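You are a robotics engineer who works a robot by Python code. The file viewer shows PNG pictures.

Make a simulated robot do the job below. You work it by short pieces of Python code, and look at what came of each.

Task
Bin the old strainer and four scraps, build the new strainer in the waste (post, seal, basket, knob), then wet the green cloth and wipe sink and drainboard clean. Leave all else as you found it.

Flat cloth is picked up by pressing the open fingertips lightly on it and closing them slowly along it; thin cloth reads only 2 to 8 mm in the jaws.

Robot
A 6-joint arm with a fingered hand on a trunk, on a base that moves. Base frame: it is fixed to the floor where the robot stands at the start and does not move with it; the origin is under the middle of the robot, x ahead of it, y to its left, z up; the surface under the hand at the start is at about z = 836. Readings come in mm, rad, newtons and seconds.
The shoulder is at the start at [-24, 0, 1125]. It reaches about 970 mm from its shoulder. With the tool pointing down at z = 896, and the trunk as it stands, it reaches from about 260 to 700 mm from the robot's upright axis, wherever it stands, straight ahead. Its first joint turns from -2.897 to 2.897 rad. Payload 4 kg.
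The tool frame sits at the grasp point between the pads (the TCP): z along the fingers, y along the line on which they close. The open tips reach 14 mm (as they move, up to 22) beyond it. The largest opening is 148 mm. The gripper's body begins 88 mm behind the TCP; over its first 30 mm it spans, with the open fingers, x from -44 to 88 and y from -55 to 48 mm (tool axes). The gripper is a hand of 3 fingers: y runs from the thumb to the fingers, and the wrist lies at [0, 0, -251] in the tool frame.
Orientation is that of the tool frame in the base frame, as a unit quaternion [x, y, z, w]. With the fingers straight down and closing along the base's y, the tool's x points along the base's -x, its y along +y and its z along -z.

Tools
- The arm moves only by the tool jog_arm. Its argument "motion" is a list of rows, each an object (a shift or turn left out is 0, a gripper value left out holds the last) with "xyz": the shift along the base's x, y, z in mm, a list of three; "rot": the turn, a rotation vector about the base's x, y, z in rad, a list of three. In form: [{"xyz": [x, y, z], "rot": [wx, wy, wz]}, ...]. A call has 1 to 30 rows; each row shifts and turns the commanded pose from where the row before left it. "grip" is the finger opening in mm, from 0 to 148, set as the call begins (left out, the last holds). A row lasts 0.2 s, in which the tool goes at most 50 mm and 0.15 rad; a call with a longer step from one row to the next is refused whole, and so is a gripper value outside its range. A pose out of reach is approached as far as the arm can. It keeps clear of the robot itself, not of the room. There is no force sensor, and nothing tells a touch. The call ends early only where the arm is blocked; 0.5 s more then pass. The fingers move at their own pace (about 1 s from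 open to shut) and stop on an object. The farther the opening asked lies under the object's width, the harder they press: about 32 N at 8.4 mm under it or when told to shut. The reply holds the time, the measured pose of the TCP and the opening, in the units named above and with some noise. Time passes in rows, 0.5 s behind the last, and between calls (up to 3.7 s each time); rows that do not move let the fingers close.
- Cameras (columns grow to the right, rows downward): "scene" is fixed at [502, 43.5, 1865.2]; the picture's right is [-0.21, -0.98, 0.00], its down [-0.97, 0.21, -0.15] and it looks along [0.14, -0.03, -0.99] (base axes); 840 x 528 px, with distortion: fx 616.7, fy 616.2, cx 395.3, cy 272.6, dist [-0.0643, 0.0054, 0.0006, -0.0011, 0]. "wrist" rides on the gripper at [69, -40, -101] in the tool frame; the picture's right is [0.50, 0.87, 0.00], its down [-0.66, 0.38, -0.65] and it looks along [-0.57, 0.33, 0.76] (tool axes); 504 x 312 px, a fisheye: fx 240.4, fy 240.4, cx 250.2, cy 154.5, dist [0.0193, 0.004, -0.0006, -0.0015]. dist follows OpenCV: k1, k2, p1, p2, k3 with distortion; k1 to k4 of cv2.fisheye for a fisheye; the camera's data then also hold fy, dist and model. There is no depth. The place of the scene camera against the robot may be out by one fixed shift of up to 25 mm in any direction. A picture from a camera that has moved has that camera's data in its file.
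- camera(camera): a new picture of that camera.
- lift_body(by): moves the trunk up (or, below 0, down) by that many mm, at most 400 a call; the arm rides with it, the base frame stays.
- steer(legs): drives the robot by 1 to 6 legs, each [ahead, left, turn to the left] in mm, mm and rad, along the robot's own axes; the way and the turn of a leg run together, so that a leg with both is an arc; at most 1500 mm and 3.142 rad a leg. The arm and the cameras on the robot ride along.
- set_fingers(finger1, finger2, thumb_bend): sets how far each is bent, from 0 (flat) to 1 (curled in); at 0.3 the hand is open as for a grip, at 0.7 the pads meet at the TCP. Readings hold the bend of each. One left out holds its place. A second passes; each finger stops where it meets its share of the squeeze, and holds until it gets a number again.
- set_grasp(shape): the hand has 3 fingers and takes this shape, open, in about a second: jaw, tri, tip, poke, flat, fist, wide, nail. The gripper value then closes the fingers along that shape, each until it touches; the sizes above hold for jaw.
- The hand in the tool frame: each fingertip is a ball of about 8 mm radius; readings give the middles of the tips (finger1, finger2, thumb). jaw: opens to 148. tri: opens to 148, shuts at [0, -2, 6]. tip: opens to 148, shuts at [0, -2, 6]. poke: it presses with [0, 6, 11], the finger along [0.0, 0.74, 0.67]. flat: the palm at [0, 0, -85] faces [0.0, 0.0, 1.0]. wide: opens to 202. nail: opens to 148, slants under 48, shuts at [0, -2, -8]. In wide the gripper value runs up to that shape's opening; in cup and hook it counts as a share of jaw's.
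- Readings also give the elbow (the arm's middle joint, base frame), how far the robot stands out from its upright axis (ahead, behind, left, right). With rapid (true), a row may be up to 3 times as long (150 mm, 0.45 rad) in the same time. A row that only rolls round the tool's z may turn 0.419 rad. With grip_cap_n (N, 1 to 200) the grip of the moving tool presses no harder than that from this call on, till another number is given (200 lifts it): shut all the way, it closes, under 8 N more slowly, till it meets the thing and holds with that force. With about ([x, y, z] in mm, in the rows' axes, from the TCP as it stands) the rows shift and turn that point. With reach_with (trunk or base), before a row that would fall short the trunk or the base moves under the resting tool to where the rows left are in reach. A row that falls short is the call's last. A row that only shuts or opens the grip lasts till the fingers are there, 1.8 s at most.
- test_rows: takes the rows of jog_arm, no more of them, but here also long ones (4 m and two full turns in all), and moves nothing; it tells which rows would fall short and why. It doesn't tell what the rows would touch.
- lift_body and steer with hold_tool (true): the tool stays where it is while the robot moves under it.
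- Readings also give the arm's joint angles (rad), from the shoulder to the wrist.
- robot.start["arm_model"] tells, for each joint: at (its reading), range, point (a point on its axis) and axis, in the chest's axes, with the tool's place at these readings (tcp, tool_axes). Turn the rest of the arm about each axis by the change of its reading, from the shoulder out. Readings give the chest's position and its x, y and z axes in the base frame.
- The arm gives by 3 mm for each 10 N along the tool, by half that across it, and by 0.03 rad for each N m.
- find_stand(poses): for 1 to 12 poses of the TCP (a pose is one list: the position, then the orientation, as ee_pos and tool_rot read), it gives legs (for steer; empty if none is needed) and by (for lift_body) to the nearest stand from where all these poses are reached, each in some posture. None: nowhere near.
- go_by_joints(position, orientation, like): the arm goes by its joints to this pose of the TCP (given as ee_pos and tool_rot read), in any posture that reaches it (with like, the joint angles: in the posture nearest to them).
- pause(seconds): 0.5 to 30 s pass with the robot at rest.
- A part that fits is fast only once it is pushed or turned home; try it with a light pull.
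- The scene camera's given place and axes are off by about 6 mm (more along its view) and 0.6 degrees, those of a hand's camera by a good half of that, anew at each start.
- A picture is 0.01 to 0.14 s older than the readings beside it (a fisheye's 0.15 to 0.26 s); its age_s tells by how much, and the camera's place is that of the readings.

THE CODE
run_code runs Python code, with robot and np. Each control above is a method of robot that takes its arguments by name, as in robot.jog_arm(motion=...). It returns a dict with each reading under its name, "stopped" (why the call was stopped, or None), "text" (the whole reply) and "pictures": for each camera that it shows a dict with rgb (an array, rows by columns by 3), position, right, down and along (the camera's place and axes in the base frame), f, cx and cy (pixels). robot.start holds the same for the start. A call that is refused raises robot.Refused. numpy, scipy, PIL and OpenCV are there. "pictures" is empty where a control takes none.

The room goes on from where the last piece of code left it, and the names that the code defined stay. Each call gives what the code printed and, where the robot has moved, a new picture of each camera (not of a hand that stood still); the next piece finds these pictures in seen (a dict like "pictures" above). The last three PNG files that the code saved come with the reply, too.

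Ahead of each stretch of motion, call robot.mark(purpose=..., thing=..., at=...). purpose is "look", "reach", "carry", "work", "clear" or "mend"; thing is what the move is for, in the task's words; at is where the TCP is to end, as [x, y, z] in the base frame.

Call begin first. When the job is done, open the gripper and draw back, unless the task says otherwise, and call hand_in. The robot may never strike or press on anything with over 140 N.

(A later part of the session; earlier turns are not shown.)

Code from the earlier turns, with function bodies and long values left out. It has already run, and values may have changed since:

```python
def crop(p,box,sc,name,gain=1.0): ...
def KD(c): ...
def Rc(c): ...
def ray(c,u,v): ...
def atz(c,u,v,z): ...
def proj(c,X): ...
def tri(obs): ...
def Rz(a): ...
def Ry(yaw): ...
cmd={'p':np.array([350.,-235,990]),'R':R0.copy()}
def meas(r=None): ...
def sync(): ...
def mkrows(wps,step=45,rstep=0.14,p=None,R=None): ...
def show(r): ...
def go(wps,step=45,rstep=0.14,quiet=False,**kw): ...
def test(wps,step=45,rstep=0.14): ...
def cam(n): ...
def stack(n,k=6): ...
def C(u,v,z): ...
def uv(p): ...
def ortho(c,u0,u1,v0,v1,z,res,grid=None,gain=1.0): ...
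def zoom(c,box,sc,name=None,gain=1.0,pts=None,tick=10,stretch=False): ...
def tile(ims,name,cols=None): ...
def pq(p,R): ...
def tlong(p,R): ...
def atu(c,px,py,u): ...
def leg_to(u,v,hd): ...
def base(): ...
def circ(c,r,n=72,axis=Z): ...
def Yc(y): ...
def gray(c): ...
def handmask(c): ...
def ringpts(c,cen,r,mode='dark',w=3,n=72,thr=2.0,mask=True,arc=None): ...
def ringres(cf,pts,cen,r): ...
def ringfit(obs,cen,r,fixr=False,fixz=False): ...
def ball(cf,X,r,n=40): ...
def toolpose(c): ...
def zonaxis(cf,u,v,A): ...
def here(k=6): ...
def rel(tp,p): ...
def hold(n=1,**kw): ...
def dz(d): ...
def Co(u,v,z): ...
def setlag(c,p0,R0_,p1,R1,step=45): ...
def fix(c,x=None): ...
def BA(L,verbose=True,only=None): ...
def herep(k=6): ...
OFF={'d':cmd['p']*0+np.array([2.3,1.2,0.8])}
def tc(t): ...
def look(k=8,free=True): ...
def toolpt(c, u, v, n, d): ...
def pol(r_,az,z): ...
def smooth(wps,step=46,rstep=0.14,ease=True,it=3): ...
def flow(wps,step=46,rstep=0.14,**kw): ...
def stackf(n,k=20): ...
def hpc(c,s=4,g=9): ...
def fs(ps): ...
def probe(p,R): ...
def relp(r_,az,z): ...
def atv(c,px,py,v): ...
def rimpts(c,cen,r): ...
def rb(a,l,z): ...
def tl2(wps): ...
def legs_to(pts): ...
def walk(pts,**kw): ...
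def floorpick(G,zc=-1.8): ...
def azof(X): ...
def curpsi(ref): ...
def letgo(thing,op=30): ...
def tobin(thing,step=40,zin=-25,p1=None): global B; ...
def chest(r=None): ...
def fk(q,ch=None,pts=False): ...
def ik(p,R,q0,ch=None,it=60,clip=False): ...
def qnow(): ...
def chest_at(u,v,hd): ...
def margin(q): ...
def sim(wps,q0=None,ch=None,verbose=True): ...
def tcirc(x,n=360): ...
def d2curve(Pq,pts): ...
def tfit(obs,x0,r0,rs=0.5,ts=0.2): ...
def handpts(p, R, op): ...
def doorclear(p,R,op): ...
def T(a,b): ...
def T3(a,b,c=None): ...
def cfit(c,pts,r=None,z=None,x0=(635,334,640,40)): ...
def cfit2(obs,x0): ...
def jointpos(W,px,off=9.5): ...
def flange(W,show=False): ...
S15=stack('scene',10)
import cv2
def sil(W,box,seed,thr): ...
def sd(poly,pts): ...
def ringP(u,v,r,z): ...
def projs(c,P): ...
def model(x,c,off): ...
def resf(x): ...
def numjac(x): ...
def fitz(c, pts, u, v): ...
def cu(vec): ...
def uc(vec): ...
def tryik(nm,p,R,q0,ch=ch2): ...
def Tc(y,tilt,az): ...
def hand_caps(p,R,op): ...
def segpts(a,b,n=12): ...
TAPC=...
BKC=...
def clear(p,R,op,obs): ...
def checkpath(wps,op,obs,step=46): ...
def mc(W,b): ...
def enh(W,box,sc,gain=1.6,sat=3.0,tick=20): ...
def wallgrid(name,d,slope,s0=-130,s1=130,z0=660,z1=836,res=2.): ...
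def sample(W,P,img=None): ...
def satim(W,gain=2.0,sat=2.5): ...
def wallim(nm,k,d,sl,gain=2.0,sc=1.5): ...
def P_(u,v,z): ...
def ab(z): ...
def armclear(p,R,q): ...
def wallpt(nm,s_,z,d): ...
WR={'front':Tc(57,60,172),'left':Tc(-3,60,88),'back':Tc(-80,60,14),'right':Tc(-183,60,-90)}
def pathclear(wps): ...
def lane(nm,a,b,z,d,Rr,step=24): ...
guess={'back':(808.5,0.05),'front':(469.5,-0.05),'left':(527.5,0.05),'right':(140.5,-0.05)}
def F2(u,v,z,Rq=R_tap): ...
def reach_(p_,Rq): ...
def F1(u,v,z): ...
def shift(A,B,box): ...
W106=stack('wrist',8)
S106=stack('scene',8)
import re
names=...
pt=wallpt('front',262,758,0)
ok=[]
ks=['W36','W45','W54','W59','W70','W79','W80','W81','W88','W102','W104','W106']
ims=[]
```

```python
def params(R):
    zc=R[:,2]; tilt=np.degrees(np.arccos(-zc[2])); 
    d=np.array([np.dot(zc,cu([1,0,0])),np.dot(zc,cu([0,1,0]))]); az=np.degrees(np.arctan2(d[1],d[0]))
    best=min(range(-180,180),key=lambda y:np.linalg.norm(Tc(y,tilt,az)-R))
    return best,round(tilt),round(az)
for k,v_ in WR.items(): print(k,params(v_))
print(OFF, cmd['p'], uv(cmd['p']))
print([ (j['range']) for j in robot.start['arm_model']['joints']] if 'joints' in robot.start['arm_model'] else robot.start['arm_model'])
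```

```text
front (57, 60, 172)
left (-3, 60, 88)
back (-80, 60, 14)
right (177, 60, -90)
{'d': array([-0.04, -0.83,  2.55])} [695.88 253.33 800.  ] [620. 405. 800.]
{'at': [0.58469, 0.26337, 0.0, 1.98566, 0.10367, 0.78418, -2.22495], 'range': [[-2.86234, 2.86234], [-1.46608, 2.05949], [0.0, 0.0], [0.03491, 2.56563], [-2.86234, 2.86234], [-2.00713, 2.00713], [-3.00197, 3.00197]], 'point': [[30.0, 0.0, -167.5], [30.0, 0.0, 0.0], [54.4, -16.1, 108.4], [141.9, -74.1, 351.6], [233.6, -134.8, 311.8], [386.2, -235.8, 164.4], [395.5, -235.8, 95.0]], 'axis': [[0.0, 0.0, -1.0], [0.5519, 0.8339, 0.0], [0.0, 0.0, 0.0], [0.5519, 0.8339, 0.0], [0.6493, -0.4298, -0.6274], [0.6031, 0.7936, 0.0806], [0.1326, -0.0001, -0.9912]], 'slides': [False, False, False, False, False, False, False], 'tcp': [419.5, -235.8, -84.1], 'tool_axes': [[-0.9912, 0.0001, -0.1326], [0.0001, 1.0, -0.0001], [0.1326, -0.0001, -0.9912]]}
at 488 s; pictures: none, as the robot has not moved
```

```python
res=[]
for az in (185,195,205,215,225):
  for dpsi in (-110,-92,-75,-60):
    for tilt in (52,60):
        psi=az+dpsi-360
        Rr=Tc(psi,tilt,az)
        wps=[(P_(590,340,800),Tc((psi-222)/2,tilt/2,az)),(tc(wallpt('front',295,772,45)),Rr),(tc(wallpt('front',295,772,13)),Rr),(tc(wallpt('front',245,772,13)),Rr),(tc(wallpt('front',245,745,13)),Rr),(tc(wallpt('front',295,745,13)),Rr)]
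        Q=sim(wps,verbose=False)
        mg=np.min([margin(x) for x in Q],0)
        cl=[armclear(w[0]-OFF['d'],w[1],None) for w in wps[2:]]
        c={k:min(x[k] for x in cl) for k in cl[0]}
        p_,R_=fk(Q[-1],None)[:2]
        print(az,psi,tilt,'err',round(np.linalg.norm(p_-wps[-1][0]),1),'mg',np.round(mg,2).tolist(),'q',np.round(Q[-1],2).tolist(),c)
```

```text
185 -285 52 err 0.0 mg [0.98, 0.83, 0.87, 2.58, 0.36, -0.24] q [1.79, 1.19, 0.0, 1.35, -0.03, 1.53, 3.24] {'dist': -6, 'mid': 2, 'prox': 11, 'body': 66, 'cam': 6, 'wrist': 75, 'tap': 99}
185 -285 60 err 0.0 mg [0.99, 0.73, 0.87, 2.58, 0.18, -0.25] q [1.78, 1.29, 0.0, 1.22, -0.05, 1.7, 3.25] {'dist': -5, 'mid': 6, 'prox': 18, 'body': 64, 'cam': 6, 'wrist': 46, 'tap': 104}
185 -267 52 err 0.0 mg [0.98, 0.83, 0.87, 2.58, 0.36, 0.07] q [1.79, 1.19, 0.0, 1.35, -0.03, 1.53, 2.93] {'dist': -5, 'mid': 5, 'prox': 14, 'body': 66, 'cam': 15, 'wrist': 75, 'tap': 99}
185 -267 60 err 0.0 mg [0.99, 0.73, 0.87, 2.58, 0.18, 0.07] q [1.78, 1.29, 0.0, 1.22, -0.05, 1.7, 2.93] {'dist': -5, 'mid': 8, 'prox': 20, 'body': 64, 'cam': 15, 'wrist': 46, 'tap': 104}
185 -250 52 err 0.0 mg [0.98, 0.83, 0.87, 2.58, 0.36, 0.37] q [1.79, 1.19, 0.0, 1.35, -0.03, 1.53, 2.63] {'dist': -6, 'mid': 3, 'prox': 13, 'body': 66, 'cam': 31, 'wrist': 75, 'tap': 99}
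185 -250 60 err 0.0 mg [0.99, 0.73, 0.87, 2.58, 0.18, 0.37] q [1.78, 1.29, 0.0, 1.22, -0.05, 1.7, 2.64] {'dist': -6, 'mid': 6, 'prox': 20, 'body': 64, 'cam': 30, 'wrist': 46, 'tap': 104}
185 -235 52 err 0.0 mg [0.98, 0.83, 0.87, 2.58, 0.36, 0.63] q [1.79, 1.19, 0.0, 1.35, -0.03, 1.53, 2.37] {'dist': -7, 'mid': 1, 'prox': 9, 'body': 66, 'cam': 49, 'wrist': 75, 'tap': 99}
185 -235 60 err 0.0 mg [0.99, 0.73, 0.87, 2.58, 0.18, 0.63] q [1.78, 1.29, 0.0, 1.22, -0.05, 1.7, 2.37] {'dist': -6, 'mid': 5, 'prox': 17, 'body': 64, 'cam': 48, 'wrist': 46, 'tap': 104}
195 -275 52 err 0.0 mg [1.03, 0.87, 0.87, 2.58, 0.41, -0.17] q [1.74, 1.16, 0.0, 1.4, -0.11, 1.47, 3.18] {'dist': -5, 'mid': 5, 'prox': 16, 'body': 69, 'cam': 26, 'wrist': 84, 'tap': 101}
195 -275 60 err 0.0 mg [1.05, 0.77, 0.87, 2.58, 0.24, -0.18] q [1.72, 1.26, 0.0, 1.27, -0.14, 1.64, 3.18] {'dist': -5, 'mid': 7, 'prox': 21, 'body': 73, 'cam': 27, 'wrist': 55, 'tap': 108}
195 -257 52 err 0.0 mg [1.03, 0.87, 0.87, 2.58, 0.41, 0.14] q [1.74, 1.16, 0.0, 1.4, -0.11, 1.47, 2.86] {'dist': -7, 'mid': 2, 'prox': 11, 'body': 69, 'cam': 37, 'wrist': 84, 'tap': 101}
195 -257 60 err 0.0 mg [1.05, 0.77, 0.87, 2.58, 0.24, 0.13] q [1.72, 1.26, 0.0, 1.27, -0.14, 1.64, 2.87] {'dist': -6, 'mid': 4, 'prox': 16, 'body': 73, 'cam': 38, 'wrist': 55, 'tap': 108}
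195 -240 52 err 0.0 mg [1.03, 0.87, 0.87, 2.58, 0.41, 0.44] q [1.74, 1.16, 0.0, 1.4, -0.11, 1.47, 2.57] {'dist': -7, 'mid': 0, 'prox': 7, 'body': 69, 'cam': 55, 'wrist': 84, 'tap': 101}
195 -240 60 err 0.0 mg [1.05, 0.77, 0.87, 2.58, 0.24, 0.43] q [1.72, 1.26, 0.0, 1.27, -0.14, 1.64, 2.57] {'dist': -7, 'mid': 3, 'prox': 14, 'body': 73, 'cam': 54, 'wrist': 55, 'tap': 108}
195 -225 52 err 0.0 mg [1.03, 0.87, 0.87, 2.58, 0.41, 0.7] q [1.74, 1.16, 0.0, 1.4, -0.11, 1.47, 2.3] {'dist': -8, 'mid': 0, 'prox': 5, 'body': 69, 'cam': 73, 'wrist': 84, 'tap': 101}
195 -225 60 err 0.0 mg [1.05, 0.77, 0.87, 2.58, 0.24, 0.69] q [1.72, 1.26, 0.0, 1.27, -0.14, 1.64, 2.31] {'dist': -6, 'mid': 2, 'prox': 13, 'body': 73, 'cam': 72, 'wrist': 55, 'tap': 108}
205 -265 52 err 0.0 mg [1.09, 0.91, 0.87, 2.58, 0.49, -0.12] q [1.68, 1.13, 0.0, 1.46, -0.2, 1.41, 3.12] {'dist': -6, 'mid': 0, 'prox': 8, 'body': 63, 'cam': 47, 'wrist': 94, 'tap': 82}
205 -265 60 err 0.0 mg [1.11, 0.82, 0.87, 2.55, 0.33, -0.13] q [1.66, 1.22, 0.0, 1.34, -0.23, 1.56, 3.13] {'dist': -6, 'mid': 2, 'prox': 12, 'body': 72, 'cam': 50, 'wrist': 67, 'tap': 78}
205 -247 52 err 0.0 mg [1.09, 0.91, 0.87, 2.58, 0.49, 0.2] q [1.68, 1.13, 0.0, 1.46, -0.2, 1.41, 2.81] {'dist': -8, 'mid': -1, 'prox': 3, 'body': 63, 'cam': 61, 'wrist': 94, 'tap': 82}
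205 -247 60 err 0.0 mg [1.11, 0.82, 0.87, 2.55, 0.33, 0.19] q [1.66, 1.22, 0.0, 1.34, -0.23, 1.56, 2.82] {'dist': -8, 'mid': 0, 'prox': 8, 'body': 72, 'cam': 61, 'wrist': 67, 'tap': 78}
205 -230 52 err 0.0 mg [1.09, 0.91, 0.87, 2.58, 0.49, 0.49] q [1.68, 1.13, 0.0, 1.46, -0.2, 1.41, 2.51] {'dist': -8, 'mid': -2, 'prox': 1, 'body': 63, 'cam': 78, 'wrist': 94, 'tap': 82}
205 -230 60 err 0.0 mg [1.11, 0.82, 0.87, 2.55, 0.33, 0.48] q [1.66, 1.22, 0.0, 1.34, -0.23, 1.56, 2.52] {'dist': -8, 'mid': 0, 'prox': 7, 'body': 72, 'cam': 77, 'wrist': 67, 'tap': 78}
205 -215 52 err 0.0 mg [1.09, 0.91, 0.87, 2.58, 0.49, 0.75] q [1.68, 1.13, 0.0, 1.46, -0.2, 1.41, 2.25] {'dist': -8, 'mid': -2, 'prox': 1, 'body': 63, 'cam': 95, 'wrist': 94, 'tap': 82}
205 -215 60 err 0.0 mg [1.11, 0.82, 0.87, 2.55, 0.33, 0.74] q [1.66, 1.22, 0.0, 1.34, -0.23, 1.56, 2.26] {'dist': -7, 'mid': 0, 'prox': 8, 'body': 72, 'cam': 94, 'wrist': 67, 'tap': 78}
215 -255 52 err 0.0 mg [1.14, 0.95, 0.87, 2.5, 0.58, -0.07] q [1.63, 1.09, 0.0, 1.54, -0.29, 1.32, 3.08] {'dist': -7, 'mid': -3, 'prox': 0, 'body': 54, 'cam': 68, 'wrist': 70, 'tap': 55}
215 -255 60 err 0.0 mg [1.17, 0.86, 0.87, 2.46, 0.43, -0.09] q [1.6, 1.18, 0.0, 1.43, -0.33, 1.48, 3.09] {'dist': -7, 'mid': -2, 'prox': 2, 'body': 62, 'cam': 71, 'wrist': 49, 'tap': 48}
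215 -237 52 err 0.0 mg [1.14, 0.95, 0.87, 2.5, 0.58, 0.24] q [1.63, 1.09, 0.0, 1.54, -0.29, 1.32, 2.76] {'dist': -8, 'mid': -5, 'prox': -4, 'body': 54, 'cam': 82, 'wrist': 70, 'tap': 55}
215 -237 60 err 0.0 mg [1.17, 0.86, 0.87, 2.46, 0.43, 0.22] q [1.6, 1.18, 0.0, 1.43, -0.33, 1.48, 2.78] {'dist': -8, 'mid': -3, 'prox': 0, 'body': 62, 'cam': 84, 'wrist': 49, 'tap': 48}
215 -220 52 err 0.0 mg [1.14, 0.95, 0.87, 2.5, 0.58, 0.54] q [1.63, 1.09, 0.0, 1.54, -0.29, 1.32, 2.46] {'dist': -8, 'mid': -5, 'prox': -5, 'body': 54, 'cam': 100, 'wrist': 70, 'tap': 55}
215 -220 60 err 0.0 mg [1.17, 0.86, 0.87, 2.46, 0.43, 0.52] q [1.6, 1.18, 0.0, 1.43, -0.33, 1.48, 2.48] {'dist': -7, 'mid': -2, 'prox': 0, 'body': 62, 'cam': 100, 'wrist': 49, 'tap': 48}
215 -205 52 err 0.0 mg [1.14, 0.95, 0.87, 2.5, 0.58, 0.8] q [1.63, 1.09, 0.0, 1.54, -0.29, 1.32, 2.2] {'dist': -8, 'mid': -4, 'prox': -3, 'body': 54, 'cam': 112, 'wrist': 70, 'tap': 55}
215 -205 60 err 0.0 mg [1.17, 0.86, 0.87, 2.46, 0.43, 0.78] q [1.6, 1.18, 0.0, 1.43, -0.33, 1.48, 2.22] {'dist': -7, 'mid': -1, 'prox': 3, 'body': 62, 'cam': 111, 'wrist': 49, 'tap': 48}
225 -245 52 err 0.0 mg [1.18, 0.99, 0.87, 2.4, 0.67, -0.04] q [1.58, 1.05, 0.0, 1.62, -0.39, 1.23, 3.05] {'dist': -8, 'mid': -8, 'prox': -10, 'body': 42, 'cam': 89, 'wrist': 48, 'tap': 40}
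225 -245 60 err 0.0 mg [1.18, 0.91, 0.87, 2.36, 0.53, -0.07] q [1.55, 1.13, 0.0, 1.53, -0.42, 1.38, 3.07] {'dist': -8, 'mid': -6, 'prox': -7, 'body': 40, 'cam': 92, 'wrist': 22, 'tap': 29}
225 -227 52 err 0.0 mg [1.18, 0.99, 0.87, 2.4, 0.67, 0.27] q [1.58, 1.05, 0.0, 1.62, -0.39, 1.23, 2.73] {'dist': -8, 'mid': -9, 'prox': -11, 'body': 42, 'cam': 104, 'wrist': 48, 'tap': 40}
225 -227 60 err 0.0 mg [1.18, 0.91, 0.87, 2.36, 0.53, 0.25] q [1.55, 1.13, 0.0, 1.53, -0.42, 1.38, 2.76] {'dist': -8, 'mid': -7, 'prox': -8, 'body': 40, 'cam': 106, 'wrist': 22, 'tap': 29}
225 -210 52 err 0.0 mg [1.18, 0.99, 0.87, 2.4, 0.67, 0.57] q [1.58, 1.05, 0.0, 1.62, -0.39, 1.23, 2.44] {'dist': -8, 'mid': -8, 'prox': -10, 'body': 42, 'cam': 110, 'wrist': 48, 'tap': 40}
225 -210 60 err 0.0 mg [1.18, 0.91, 0.87, 2.36, 0.53, 0.54] q [1.55, 1.13, 0.0, 1.53, -0.42, 1.38, 2.46] {'dist': -7, 'mid': -5, 'prox': -6, 'body': 40, 'cam': 110, 'wrist': 22, 'tap': 29}
225 -195 52 err 0.0 mg [1.18, 0.99, 0.87, 2.4, 0.67, 0.82] q [1.58, 1.05, 0.0, 1.62, -0.39, 1.23, 2.17] {'dist': -8, 'mid': -6, 'prox': -7, 'body': 42, 'cam': 103, 'wrist': 48, 'tap': 40}
225 -195 60 err 0.0 mg [1.18, 0.91, 0.87, 2.36, 0.53, 0.79] q [1.55, 1.13, 0.0, 1.53, -0.42, 1.38, 2.2] {'dist': -7, 'mid': -3, 'prox': -1, 'body': 40, 'cam': 102, 'wrist': 22, 'tap': 29}
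at 488 s; pictures: none, as the robot has not moved
```

```python
Rf=Tc(-257,58,190)
wps=[(P_(578,378,808),Tc(-238,26,190)),(tc(wallpt('front',305,782,48)),Tc(-255,54,190)),(tc(wallpt('front',296,776,24)),Rf)]
sim(smooth(wps)); print(pathclear(wps))
ln=lane('front',296,240,776,13,Rf)+lane('front',240,296,762,13,Rf)+lane('front',296,240,748,13,Rf)
print([armclear(w[0]-OFF['d'],w[1],None) for w in ln][::3])
```

```text
rows 10 maxerr 0.0 min margin [1.1, 0.85, 0.87, 2.58, 0.32, 0.2] max dq [0.02, 0.07, 0.07, 0.06, 0.14, 0.11] end [1.76, 1.2, 0.0, 1.26, -0.09, 1.69, 2.8]
[('wtap', 59), ('wtap', 45), ('wtap', 31), ('wtap', 18), ('wtap', 11), ('wtap', 13), ('wtap', 24), ('dist', 40), ('dist', 23), ('dist', 4)]
[{'dist': -5, 'mid': 5, 'prox': 18, 'body': 79, 'cam': 83, 'wrist': 76, 'tap': 109}, {'dist': -3, 'mid': 7, 'prox': 21, 'body': 74, 'cam': 27, 'wrist': 72, 'tap': 118}, {'dist': -6, 'mid': 5, 'prox': 18, 'body': 79, 'cam': 63, 'wrist': 68, 'tap': 110}, {'dist': -6, 'mid': 5, 'prox': 18, 'body': 79, 'cam': 63, 'wrist': 61, 'tap': 109}]
at 488 s; pictures: none, as the robot has not moved
```

```python
wps=[(P_(548,375,795),Tc(-236,20,190)),(tc(wallpt('front',308,778,44)),Tc(-255,52,190)),(tc(wallpt('front',296,776,22)),Rf)]
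sim(smooth(wps)); pc=pathclear(wps); print(pc)
if min(x[1] for x in pc[:-2])>=22:
    robot.mark(purpose='carry',thing='green cloth to the last mark on the sink front wall',at=[float(x) for x in wps[-1][0]])
    flow(wps)
    p,R,W107=look(6)
    print(uv(p),params(R),armclear(p,R,None))
    zoom(W107,(0,0,504,312),2,'a.png',gain=1.7,tick=40)
```

```text
rows 10 maxerr 0.0 min margin [1.1, 0.86, 0.86, 2.58, 0.33, 0.2] max dq [0.02, 0.08, 0.09, 0.05, 0.12, 0.11] end [1.76, 1.2, 0.0, 1.27, -0.09, 1.68, 2.8]
[('wtap', 64), ('wtap', 59), ('wtap', 53), ('wtap', 44), ('wtap', 36), ('wtap', 33), ('dist', 35), ('dist', 29), ('dist', 15), ('dist', 2)]
t 490.5 pos [546.3 174.7 778. ] err [ 1.3  -1.11 -0.55] rerr [ 0.1   0.02 -0.18] open 3.3 stopped None 
   q [1.761, 1.21, 0.0, 1.257, -0.094, 1.691, 2.801] base [179.8, 397.5, 1.478] trunk [-187.0, 130.0] elbow [529.9, 272.9, 1143.8]
at [493.59 295.68 778.91] off [-2.92  0.17 -0.36]
[493.59 295.68 778.91] (103, 58, -170) {'dist': 5, 'mid': 17, 'prox': 30, 'body': 85, 'cam': 82, 'wrist': 67, 'tap': 98}
at 491 s; pictures: scene, wrist, a.png
```

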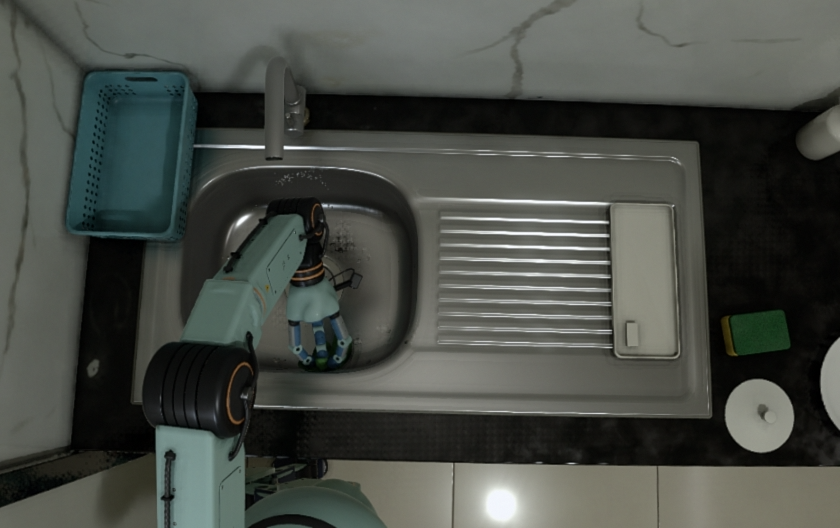

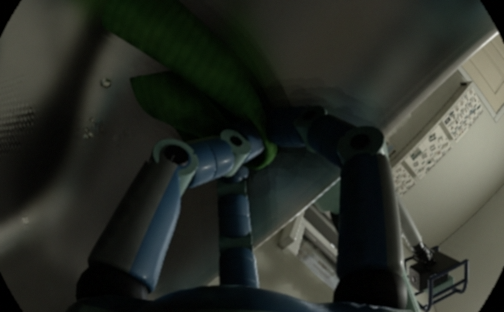

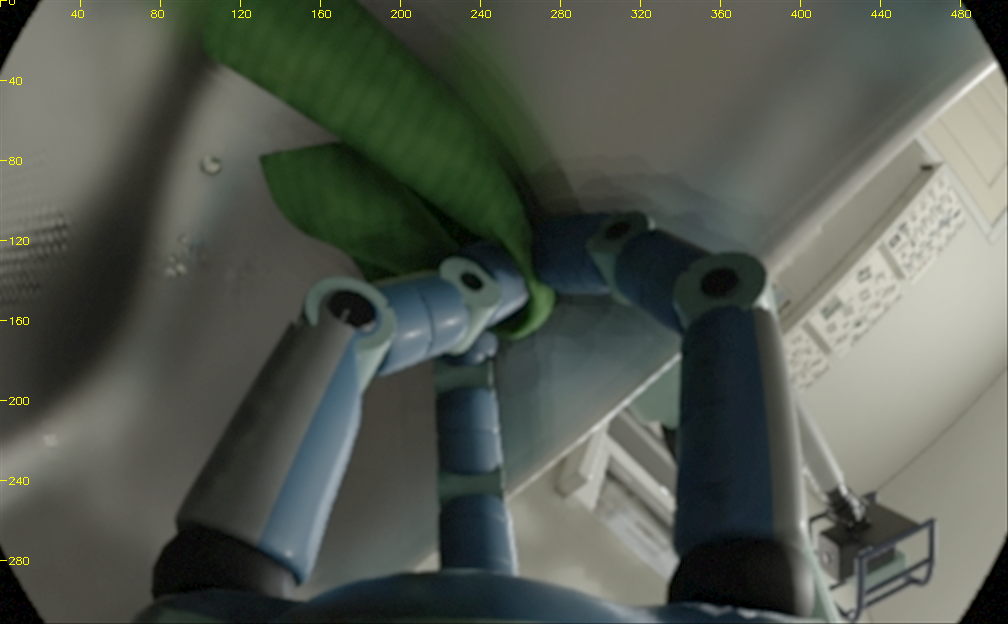

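```python
tile([np.array(wallim('front','W107',*guess['front'],gain=2.2,sc=3.5))],'a.png',1)
pts=[np.ravel(proj(W107,wallpt('front',v_,z_,0))) for v_ in (240,260,280) for z_ in (745,760,775)]
print(np.round(pts).tolist())
zoom(W107,(200,20,380,140),6,'b.png',gain=1.9,pts=pts,tick=20)
print(OFF)
```

```text
[[279.0, 32.0], [299.0, 47.0], [319.0, 64.0], [259.0, 58.0], [278.0, 73.0], [297.0, 90.0], [240.0, 83.0], [257.0, 98.0], [275.0, 114.0]]
{'d': array([-2.92,  0.17, -0.36])}
at 491 s; pictures: a.png, b.png
```

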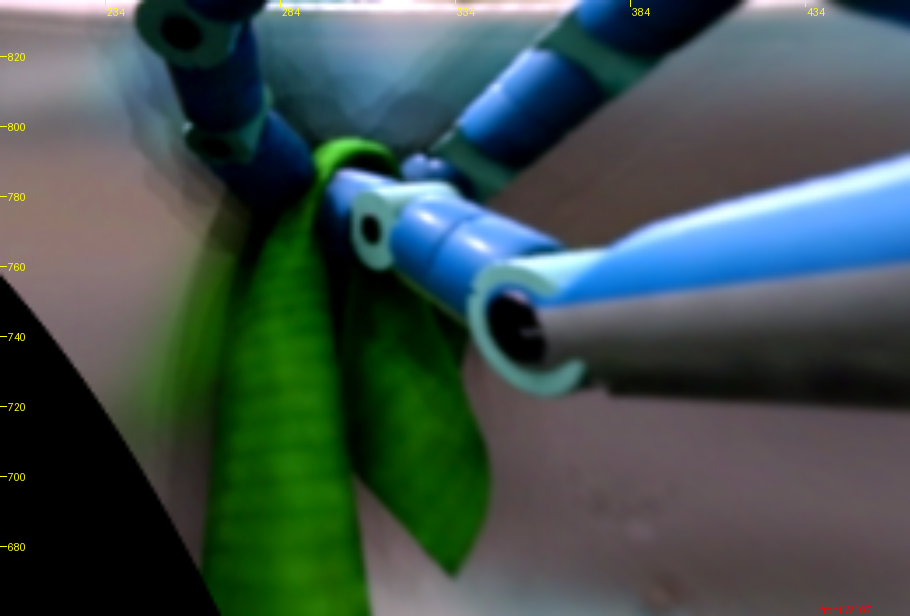

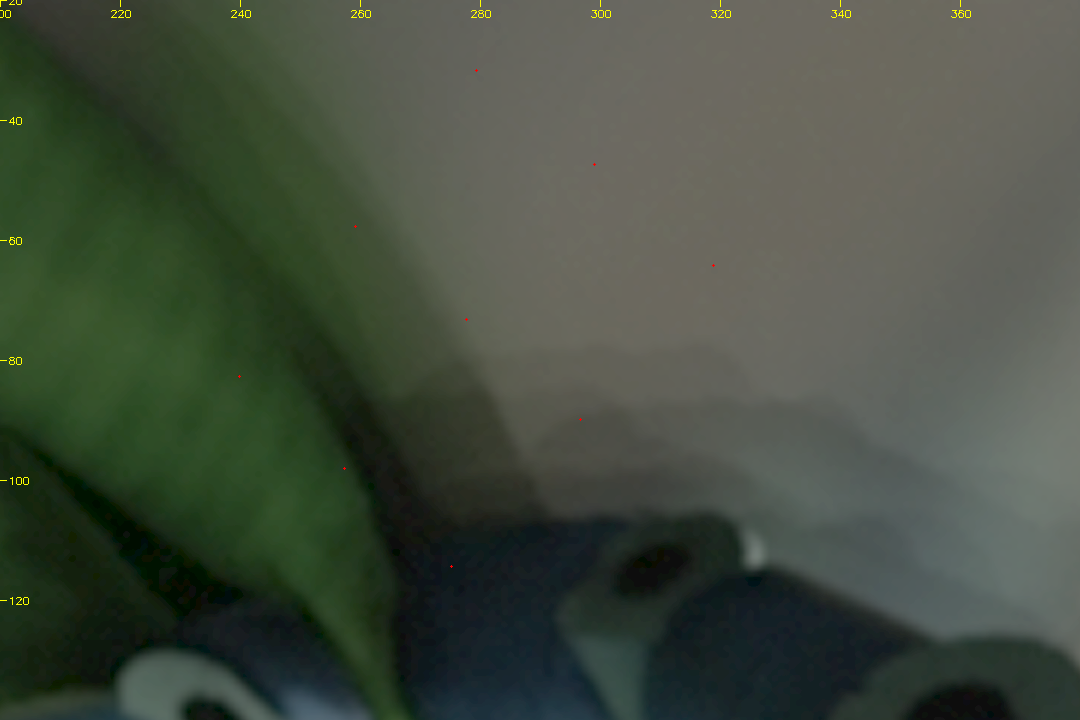

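```python
ln=[(tc(wallpt('front',296,778,14)),Rf,12)]+lane('front',296,254,778,13,Rf,step=21)[1:]+lane('front',254,296,764,13,Rf,step=21)+lane('front',296,256,750,13,Rf,step=21)
robot.mark(purpose='work',thing='wipe the last mark off the sink front wall',at=[float(x) for x in ln[-1][0]])
r=go(ln)
p,R,W108=look(5,free=False)
print(uv(p),uv(ln[-1][0]-OFF['d']),params(R),armclear(p,R,None))
tile([np.array(wallim('front','W108',*guess['front'],gain=2.2,sc=3))],'a.png',1)
```

```text
t 493.3 pos [535.7 140.9 749.4] err [ 8.71  1.64 -0.24] rerr [ 0.13 -0.23 -0.3 ] open 3.5 stopped None 
   q [1.813, 1.279, 0.0, 1.218, -0.133, 1.653, 2.773] base [179.8, 397.6, 1.478] trunk [-187.0, 130.0] elbow [526.3, 248.5, 1121.6]
at [489.1  259.63 747.6 ] off [-2.92  0.17 -0.36]
[489.1  259.63 747.6 ] [484.36 256.   750.  ] (103, 58, -170) {'dist': 0, 'mid': 11, 'prox': 24, 'body': 74, 'cam': 44, 'wrist': 56, 'tap': 108}
at 494 s; pictures: scene, wrist, a.png
```

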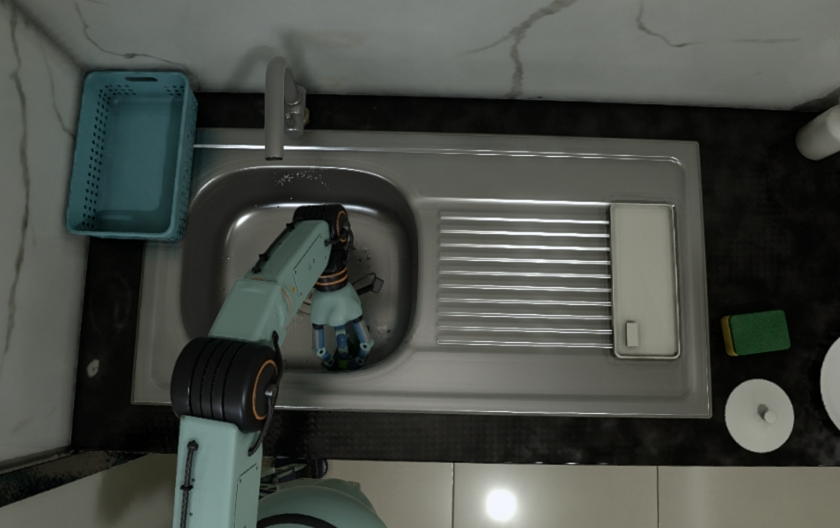

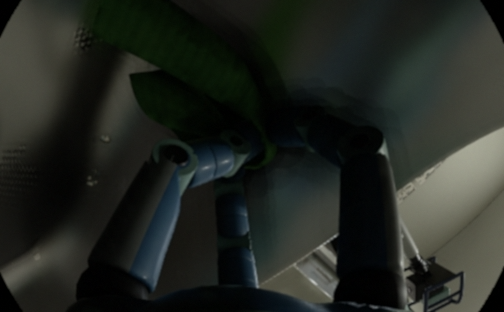

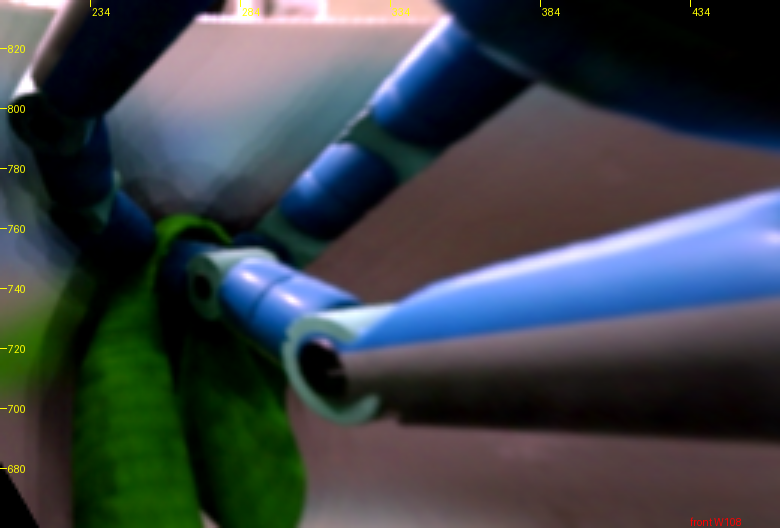

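```python
wps=[(tc(wallpt('front',280,765,34)),Tc(-255,55,190)),(tc(wallpt('front',350,800,58)),Tc(-248,36,190))]
sim(smooth(wps)); pc=pathclear(wps); print(pc)
robot.mark(purpose='carry',thing='green cloth back toward its basket',at=[float(x) for x in wps[-1][0]])
flow(wps)
p,R,W109=look(8)
tile([np.array(wallim('front','W109',*guess['front'],gain=2.2,sc=3.5))],'a.png',1)
zoom(W109,(0,0,504,312),2.4,'b.png',gain=1.7,tick=40)
S109=stack('scene',6)
```

```text
rows 5 maxerr 0.0 min margin [1.05, 0.78, 1.06, 2.73, 0.36, 0.23] max dq [0.03, 0.09, 0.09, 0.05, 0.1, 0.03] end [1.72, 0.94, 0.0, 1.5, 0.04, 1.34, 2.67]
[('dist', 2), ('dist', 15), ('dist', 22), ('dist', 29), ('wtap', 32)]
t 495.2 pos [590.7 222.1 798.4] err [ 2.51  0.6  -1.24] rerr [-0.12  0.08  0.07] open 3.5 stopped None 
   q [1.716, 0.946, 0.0, 1.491, 0.042, 1.351, 2.669] base [179.8, 397.5, 1.478] trunk [-187.0, 130.0] elbow [495.4, 313.0, 1230.5]
at [522.81 350.45 799.63] off [-0.64 -0.83  0.02]
at 497 s; pictures: scene, wrist, a.png, b.png
```

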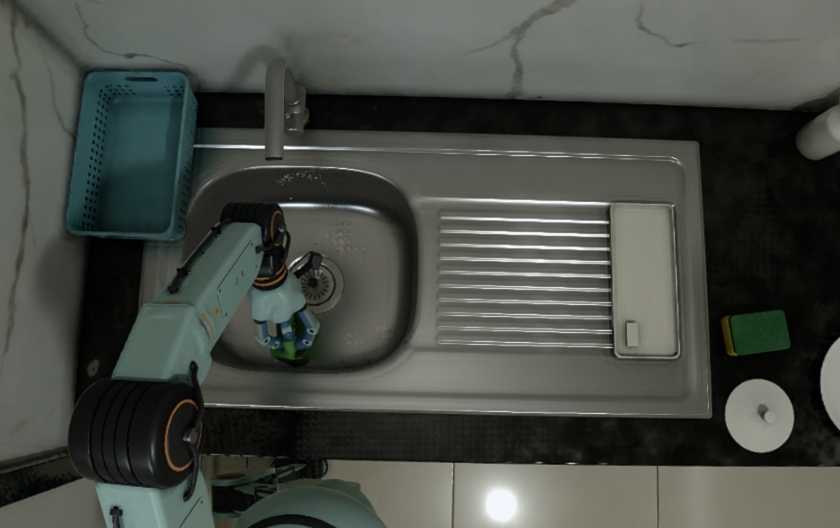

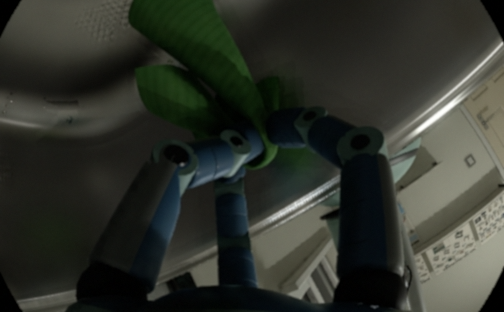

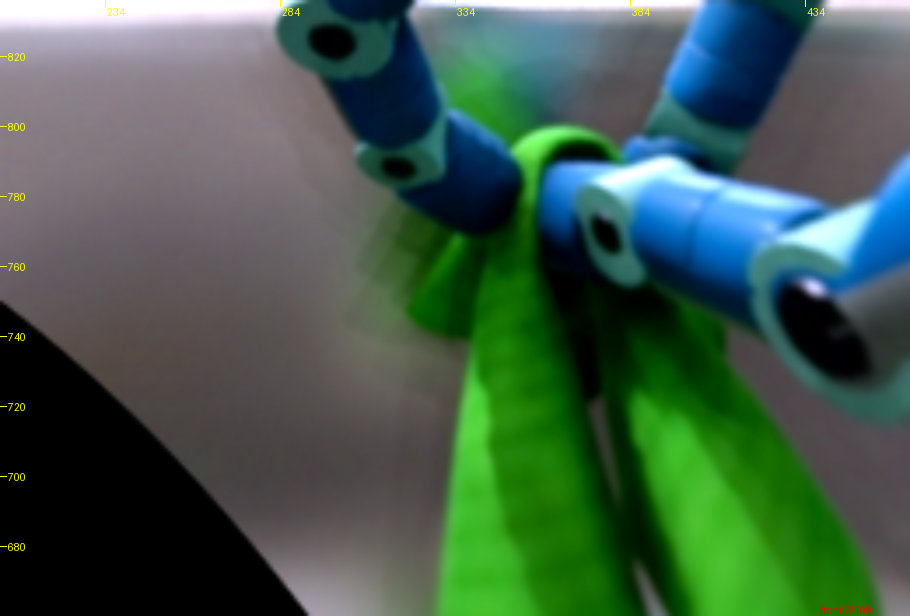

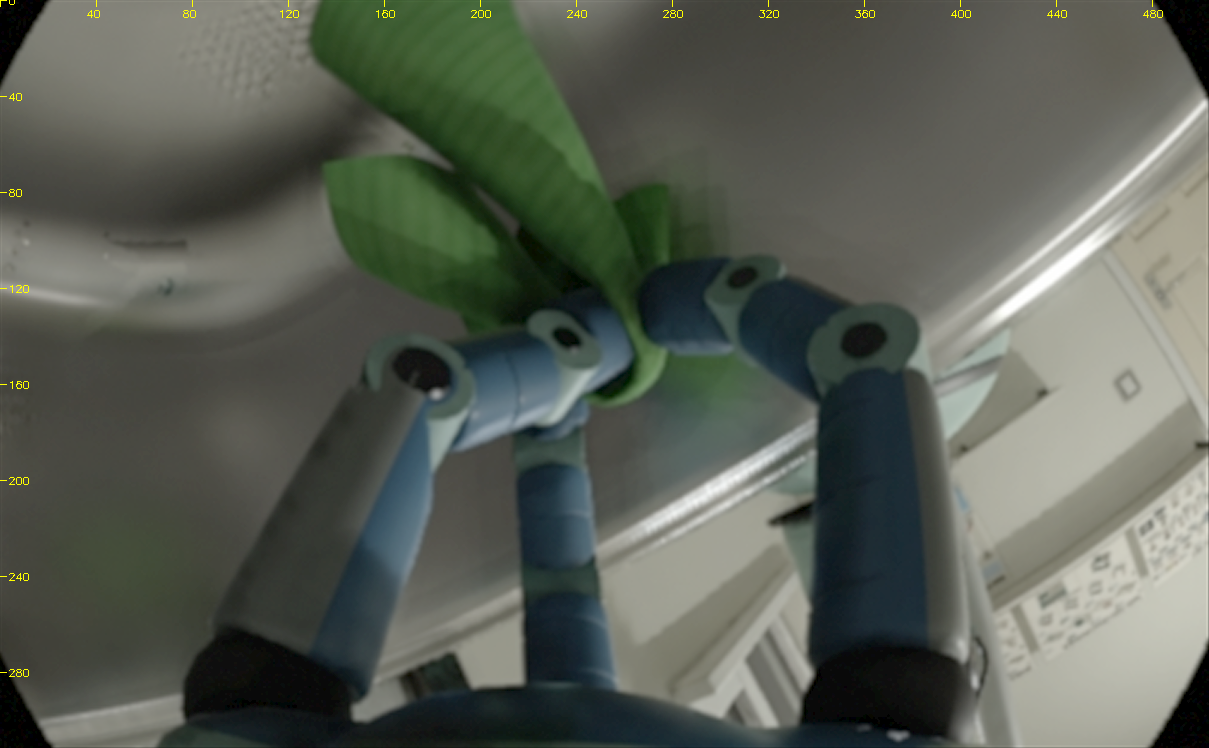

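```python
wps=[(P_(570,410,900),Tc(-232,10,190)),(P_(625,480,1040),Tc(-212,8,25)),(P_(700,560,1095),Tc(-203,22,20)),(P_(775,594,1070),Tc(-203,24,17))]
sim(smooth(wps)); print(pathclear(wps)); print(checkpath(wps,12,TAPC+BKC))
print([np.round(uv(x[0])).tolist() for x in smooth(wps)])
```

```text
rows 13 maxerr 0.0 min margin [1.15, 1.11, 0.89, 2.58, 0.65, 0.33] max dq [0.04, 0.12, 0.17, 0.04, 0.07, 0.08] end [1.5, 0.66, 0.0, 1.01, 0.23, 1.04, 2.15]
[('wtap', 28), ('wtap', 35), ('wtap', 56), ('tap', 83), ('tap', 67), ('tap', 71), ('tap', 77), ('tap', 88), ('tap', 107), ('tap', 121), ('tap', 131), ('tap', 134), ('tap', 133)]
[(46.7, 266, 238), (53.8, 253, 252), (74.4, 242, 263), (83.9, 233, 259), (67.0, 221, 252), (71.9, 206, 243), (77.4, 188, 236), (88.6, 165, 226), (107.5, 138, 213), (121.1, 110, 197), (131.6, 83, 171), (134.9, 64, 135), (133.6, 55, 117)]
[[528.0, 357.0, 813.0], [541.0, 372.0, 838.0], [553.0, 388.0, 864.0], [565.0, 404.0, 893.0], [580.0, 422.0, 927.0], [595.0, 441.0, 964.0], [611.0, 461.0, 1001.0], [629.0, 483.0, 1033.0], [653.0, 509.0, 1060.0], [681.0, 538.0, 1079.0], [716.0, 565.0, 1086.0], [755.0, 584.0, 1077.0], [775.0, 593.0, 1070.0]]
at 497 s; pictures: none, as the robot has not moved
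```

```python
robot.mark(purpose='carry',thing='green cloth back to its basket',at=[float(x) for x in wps[-1][0]])
flow(wps)
p,R,W110=look(6)
S110=stack('scene',12)
a=zoom(S110,(160,150,440,390),3.2,None,gain=1.4,tick=20); b=zoom(S15,(160,150,440,390),3.2,None,gain=1.4,tick=20)
tile([a,b],'a.png',2)
zoom(W110,(0,0,504,312),2.4,'b.png',gain=1.5,tick=40)
```

```text
t 499.6 pos [ 890.2  401.  1068.3] err [ 1.03 -0.28 -1.72] rerr [-0.16  0.15  0.03] open 3.1 stopped None 
   q [1.499, 0.667, 0.0, 1.002, 0.234, 1.047, 2.145] base [179.8, 397.5, 1.478] trunk [-187.0, 130.0] elbow [443.7, 398.1, 1299.1]
at [ 775.43  593.44 1068.47] off [-0.93 -0.19  1.55]
at 500 s; pictures: scene, wrist, a.png, b.png
```

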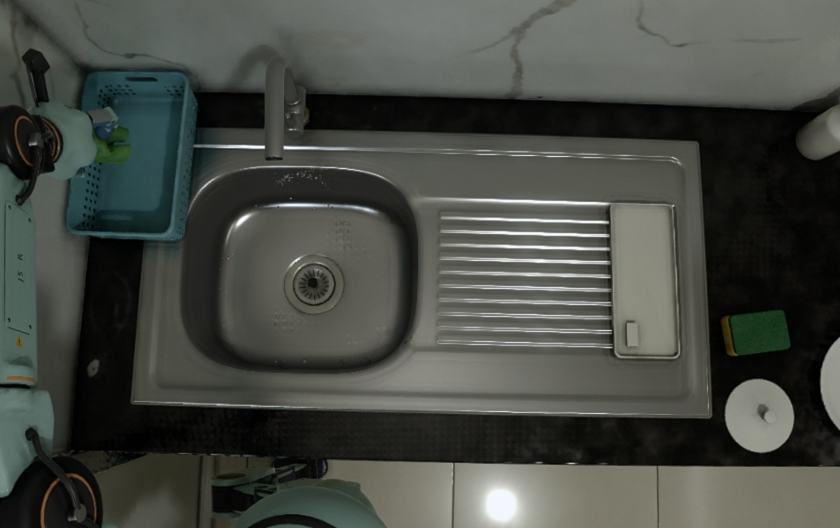

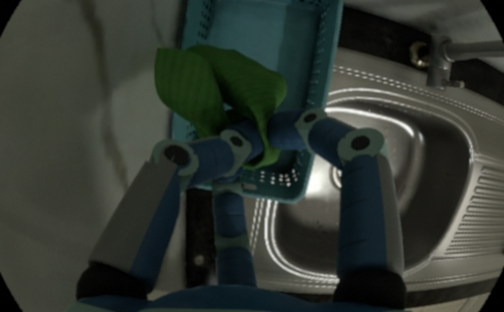

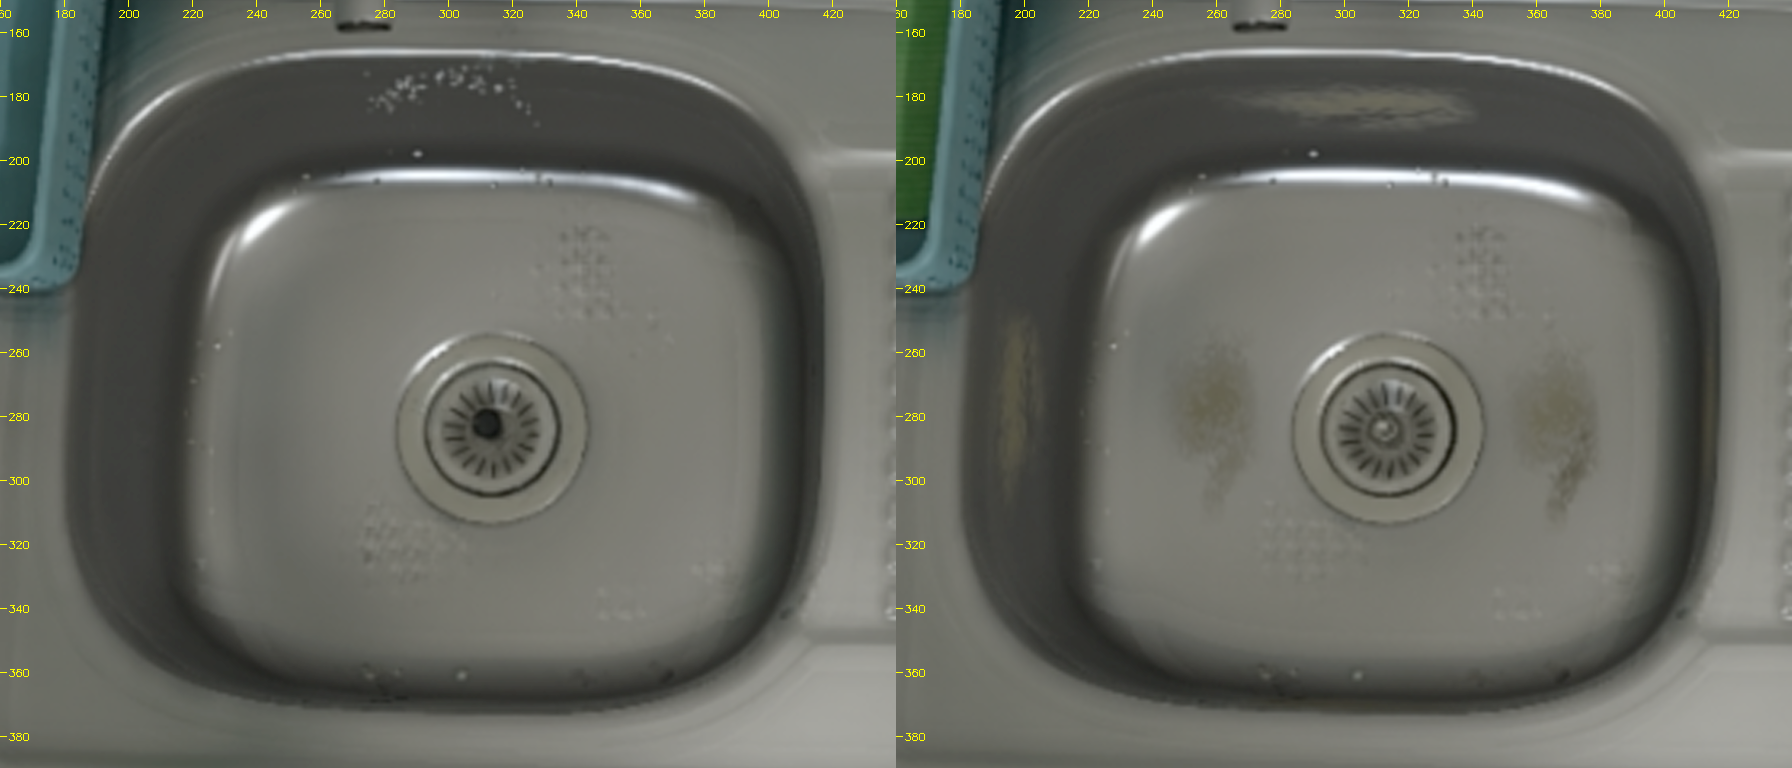

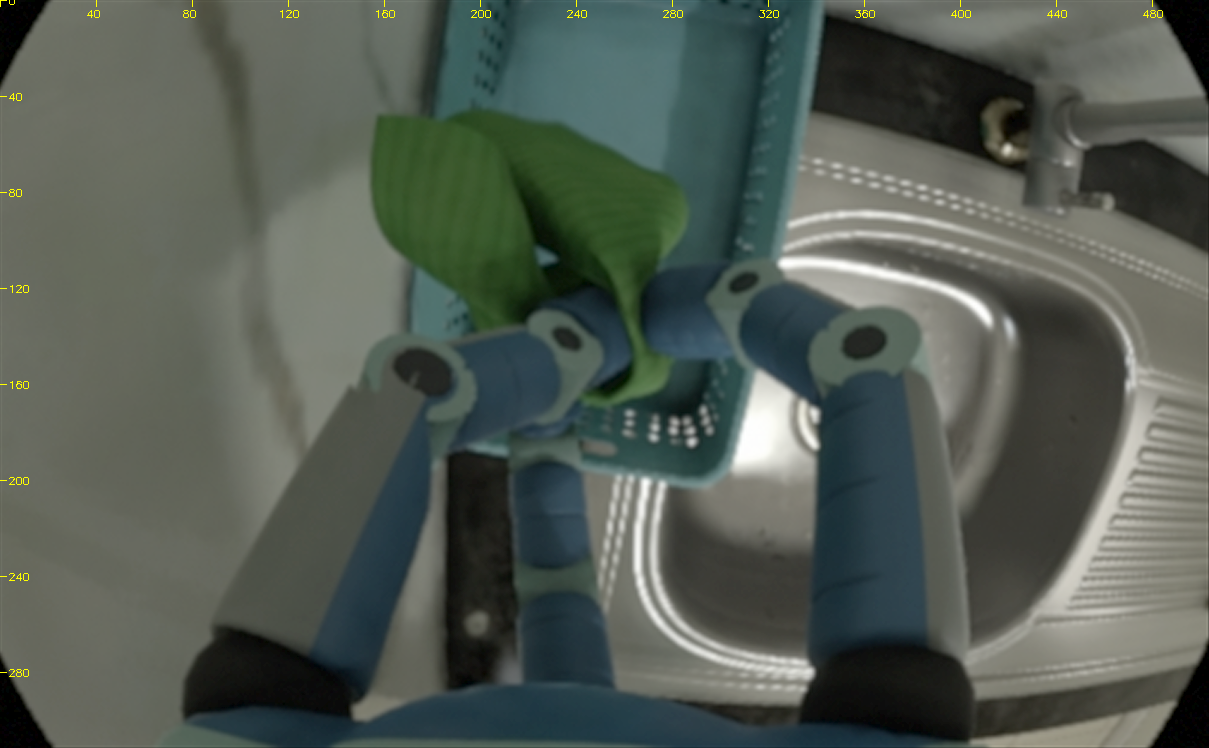

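```python
S111=stack('scene',40)
def yel(S):
    a=cv2.GaussianBlur(S['rgb'].astype(np.float32),(0,0),1.2); g=a.mean(2)+5
    y=((a[...,0]+a[...,1])/2-a[...,2])/g
    return y-cv2.medianBlur((y*1000+100).clip(0,255).astype(np.uint8),61).astype(np.float32)/1000+0.1
def vis(y,box,sc):
    x0,y0,x1,y1=box; im=np.clip(128+y[y0:y1,x0:x1]*1500,0,255).astype(np.uint8)
    return cv2.cvtColor(cv2.resize(im,None,fx=sc,fy=sc,interpolation=cv2.INTER_CUBIC),cv2.COLOR_GRAY2RGB)
box=(130,125,715,420)
tile([vis(yel(S111),box,2.4),vis(yel(S15),box,2.4)],'a.png',1)
tile([zoom(S111,(400,130,720,420),2.8,None,gain=1.1,tick=40),zoom(S15,(400,130,720,420),2.8,None,gain=1.1,tick=40)],'b.png',2)
names=sorted([k for k in globals() if re.fullmatch(r'W\d+[a-z]?',k) and isinstance(globals()[k],dict)],key=lambda s:(int(re.findall(r'\d+',s)[0]),s))
pt=wallpt('back',310,785,0); ks=[]
for k in names:
    W=globals()[k]; px=np.ravel(proj(W,pt))
    if int(re.findall(r'\d+',k)[0])>=84 and 0<px[0]<504 and 0<px[1]<312 and np.dot(pt-W['position'],W['along'])>0: ks.append(k)
print(ks)
tile([np.array(wallim('back',k,*guess['back'],gain=2.0,sc=2)) for k in ks[:12]],'c.png',3)
```

```text
['W86', 'W87', 'W97', 'W98', 'W99', 'W100', 'W110']
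at 500 s; pictures: a.png, b.png, c.png
```

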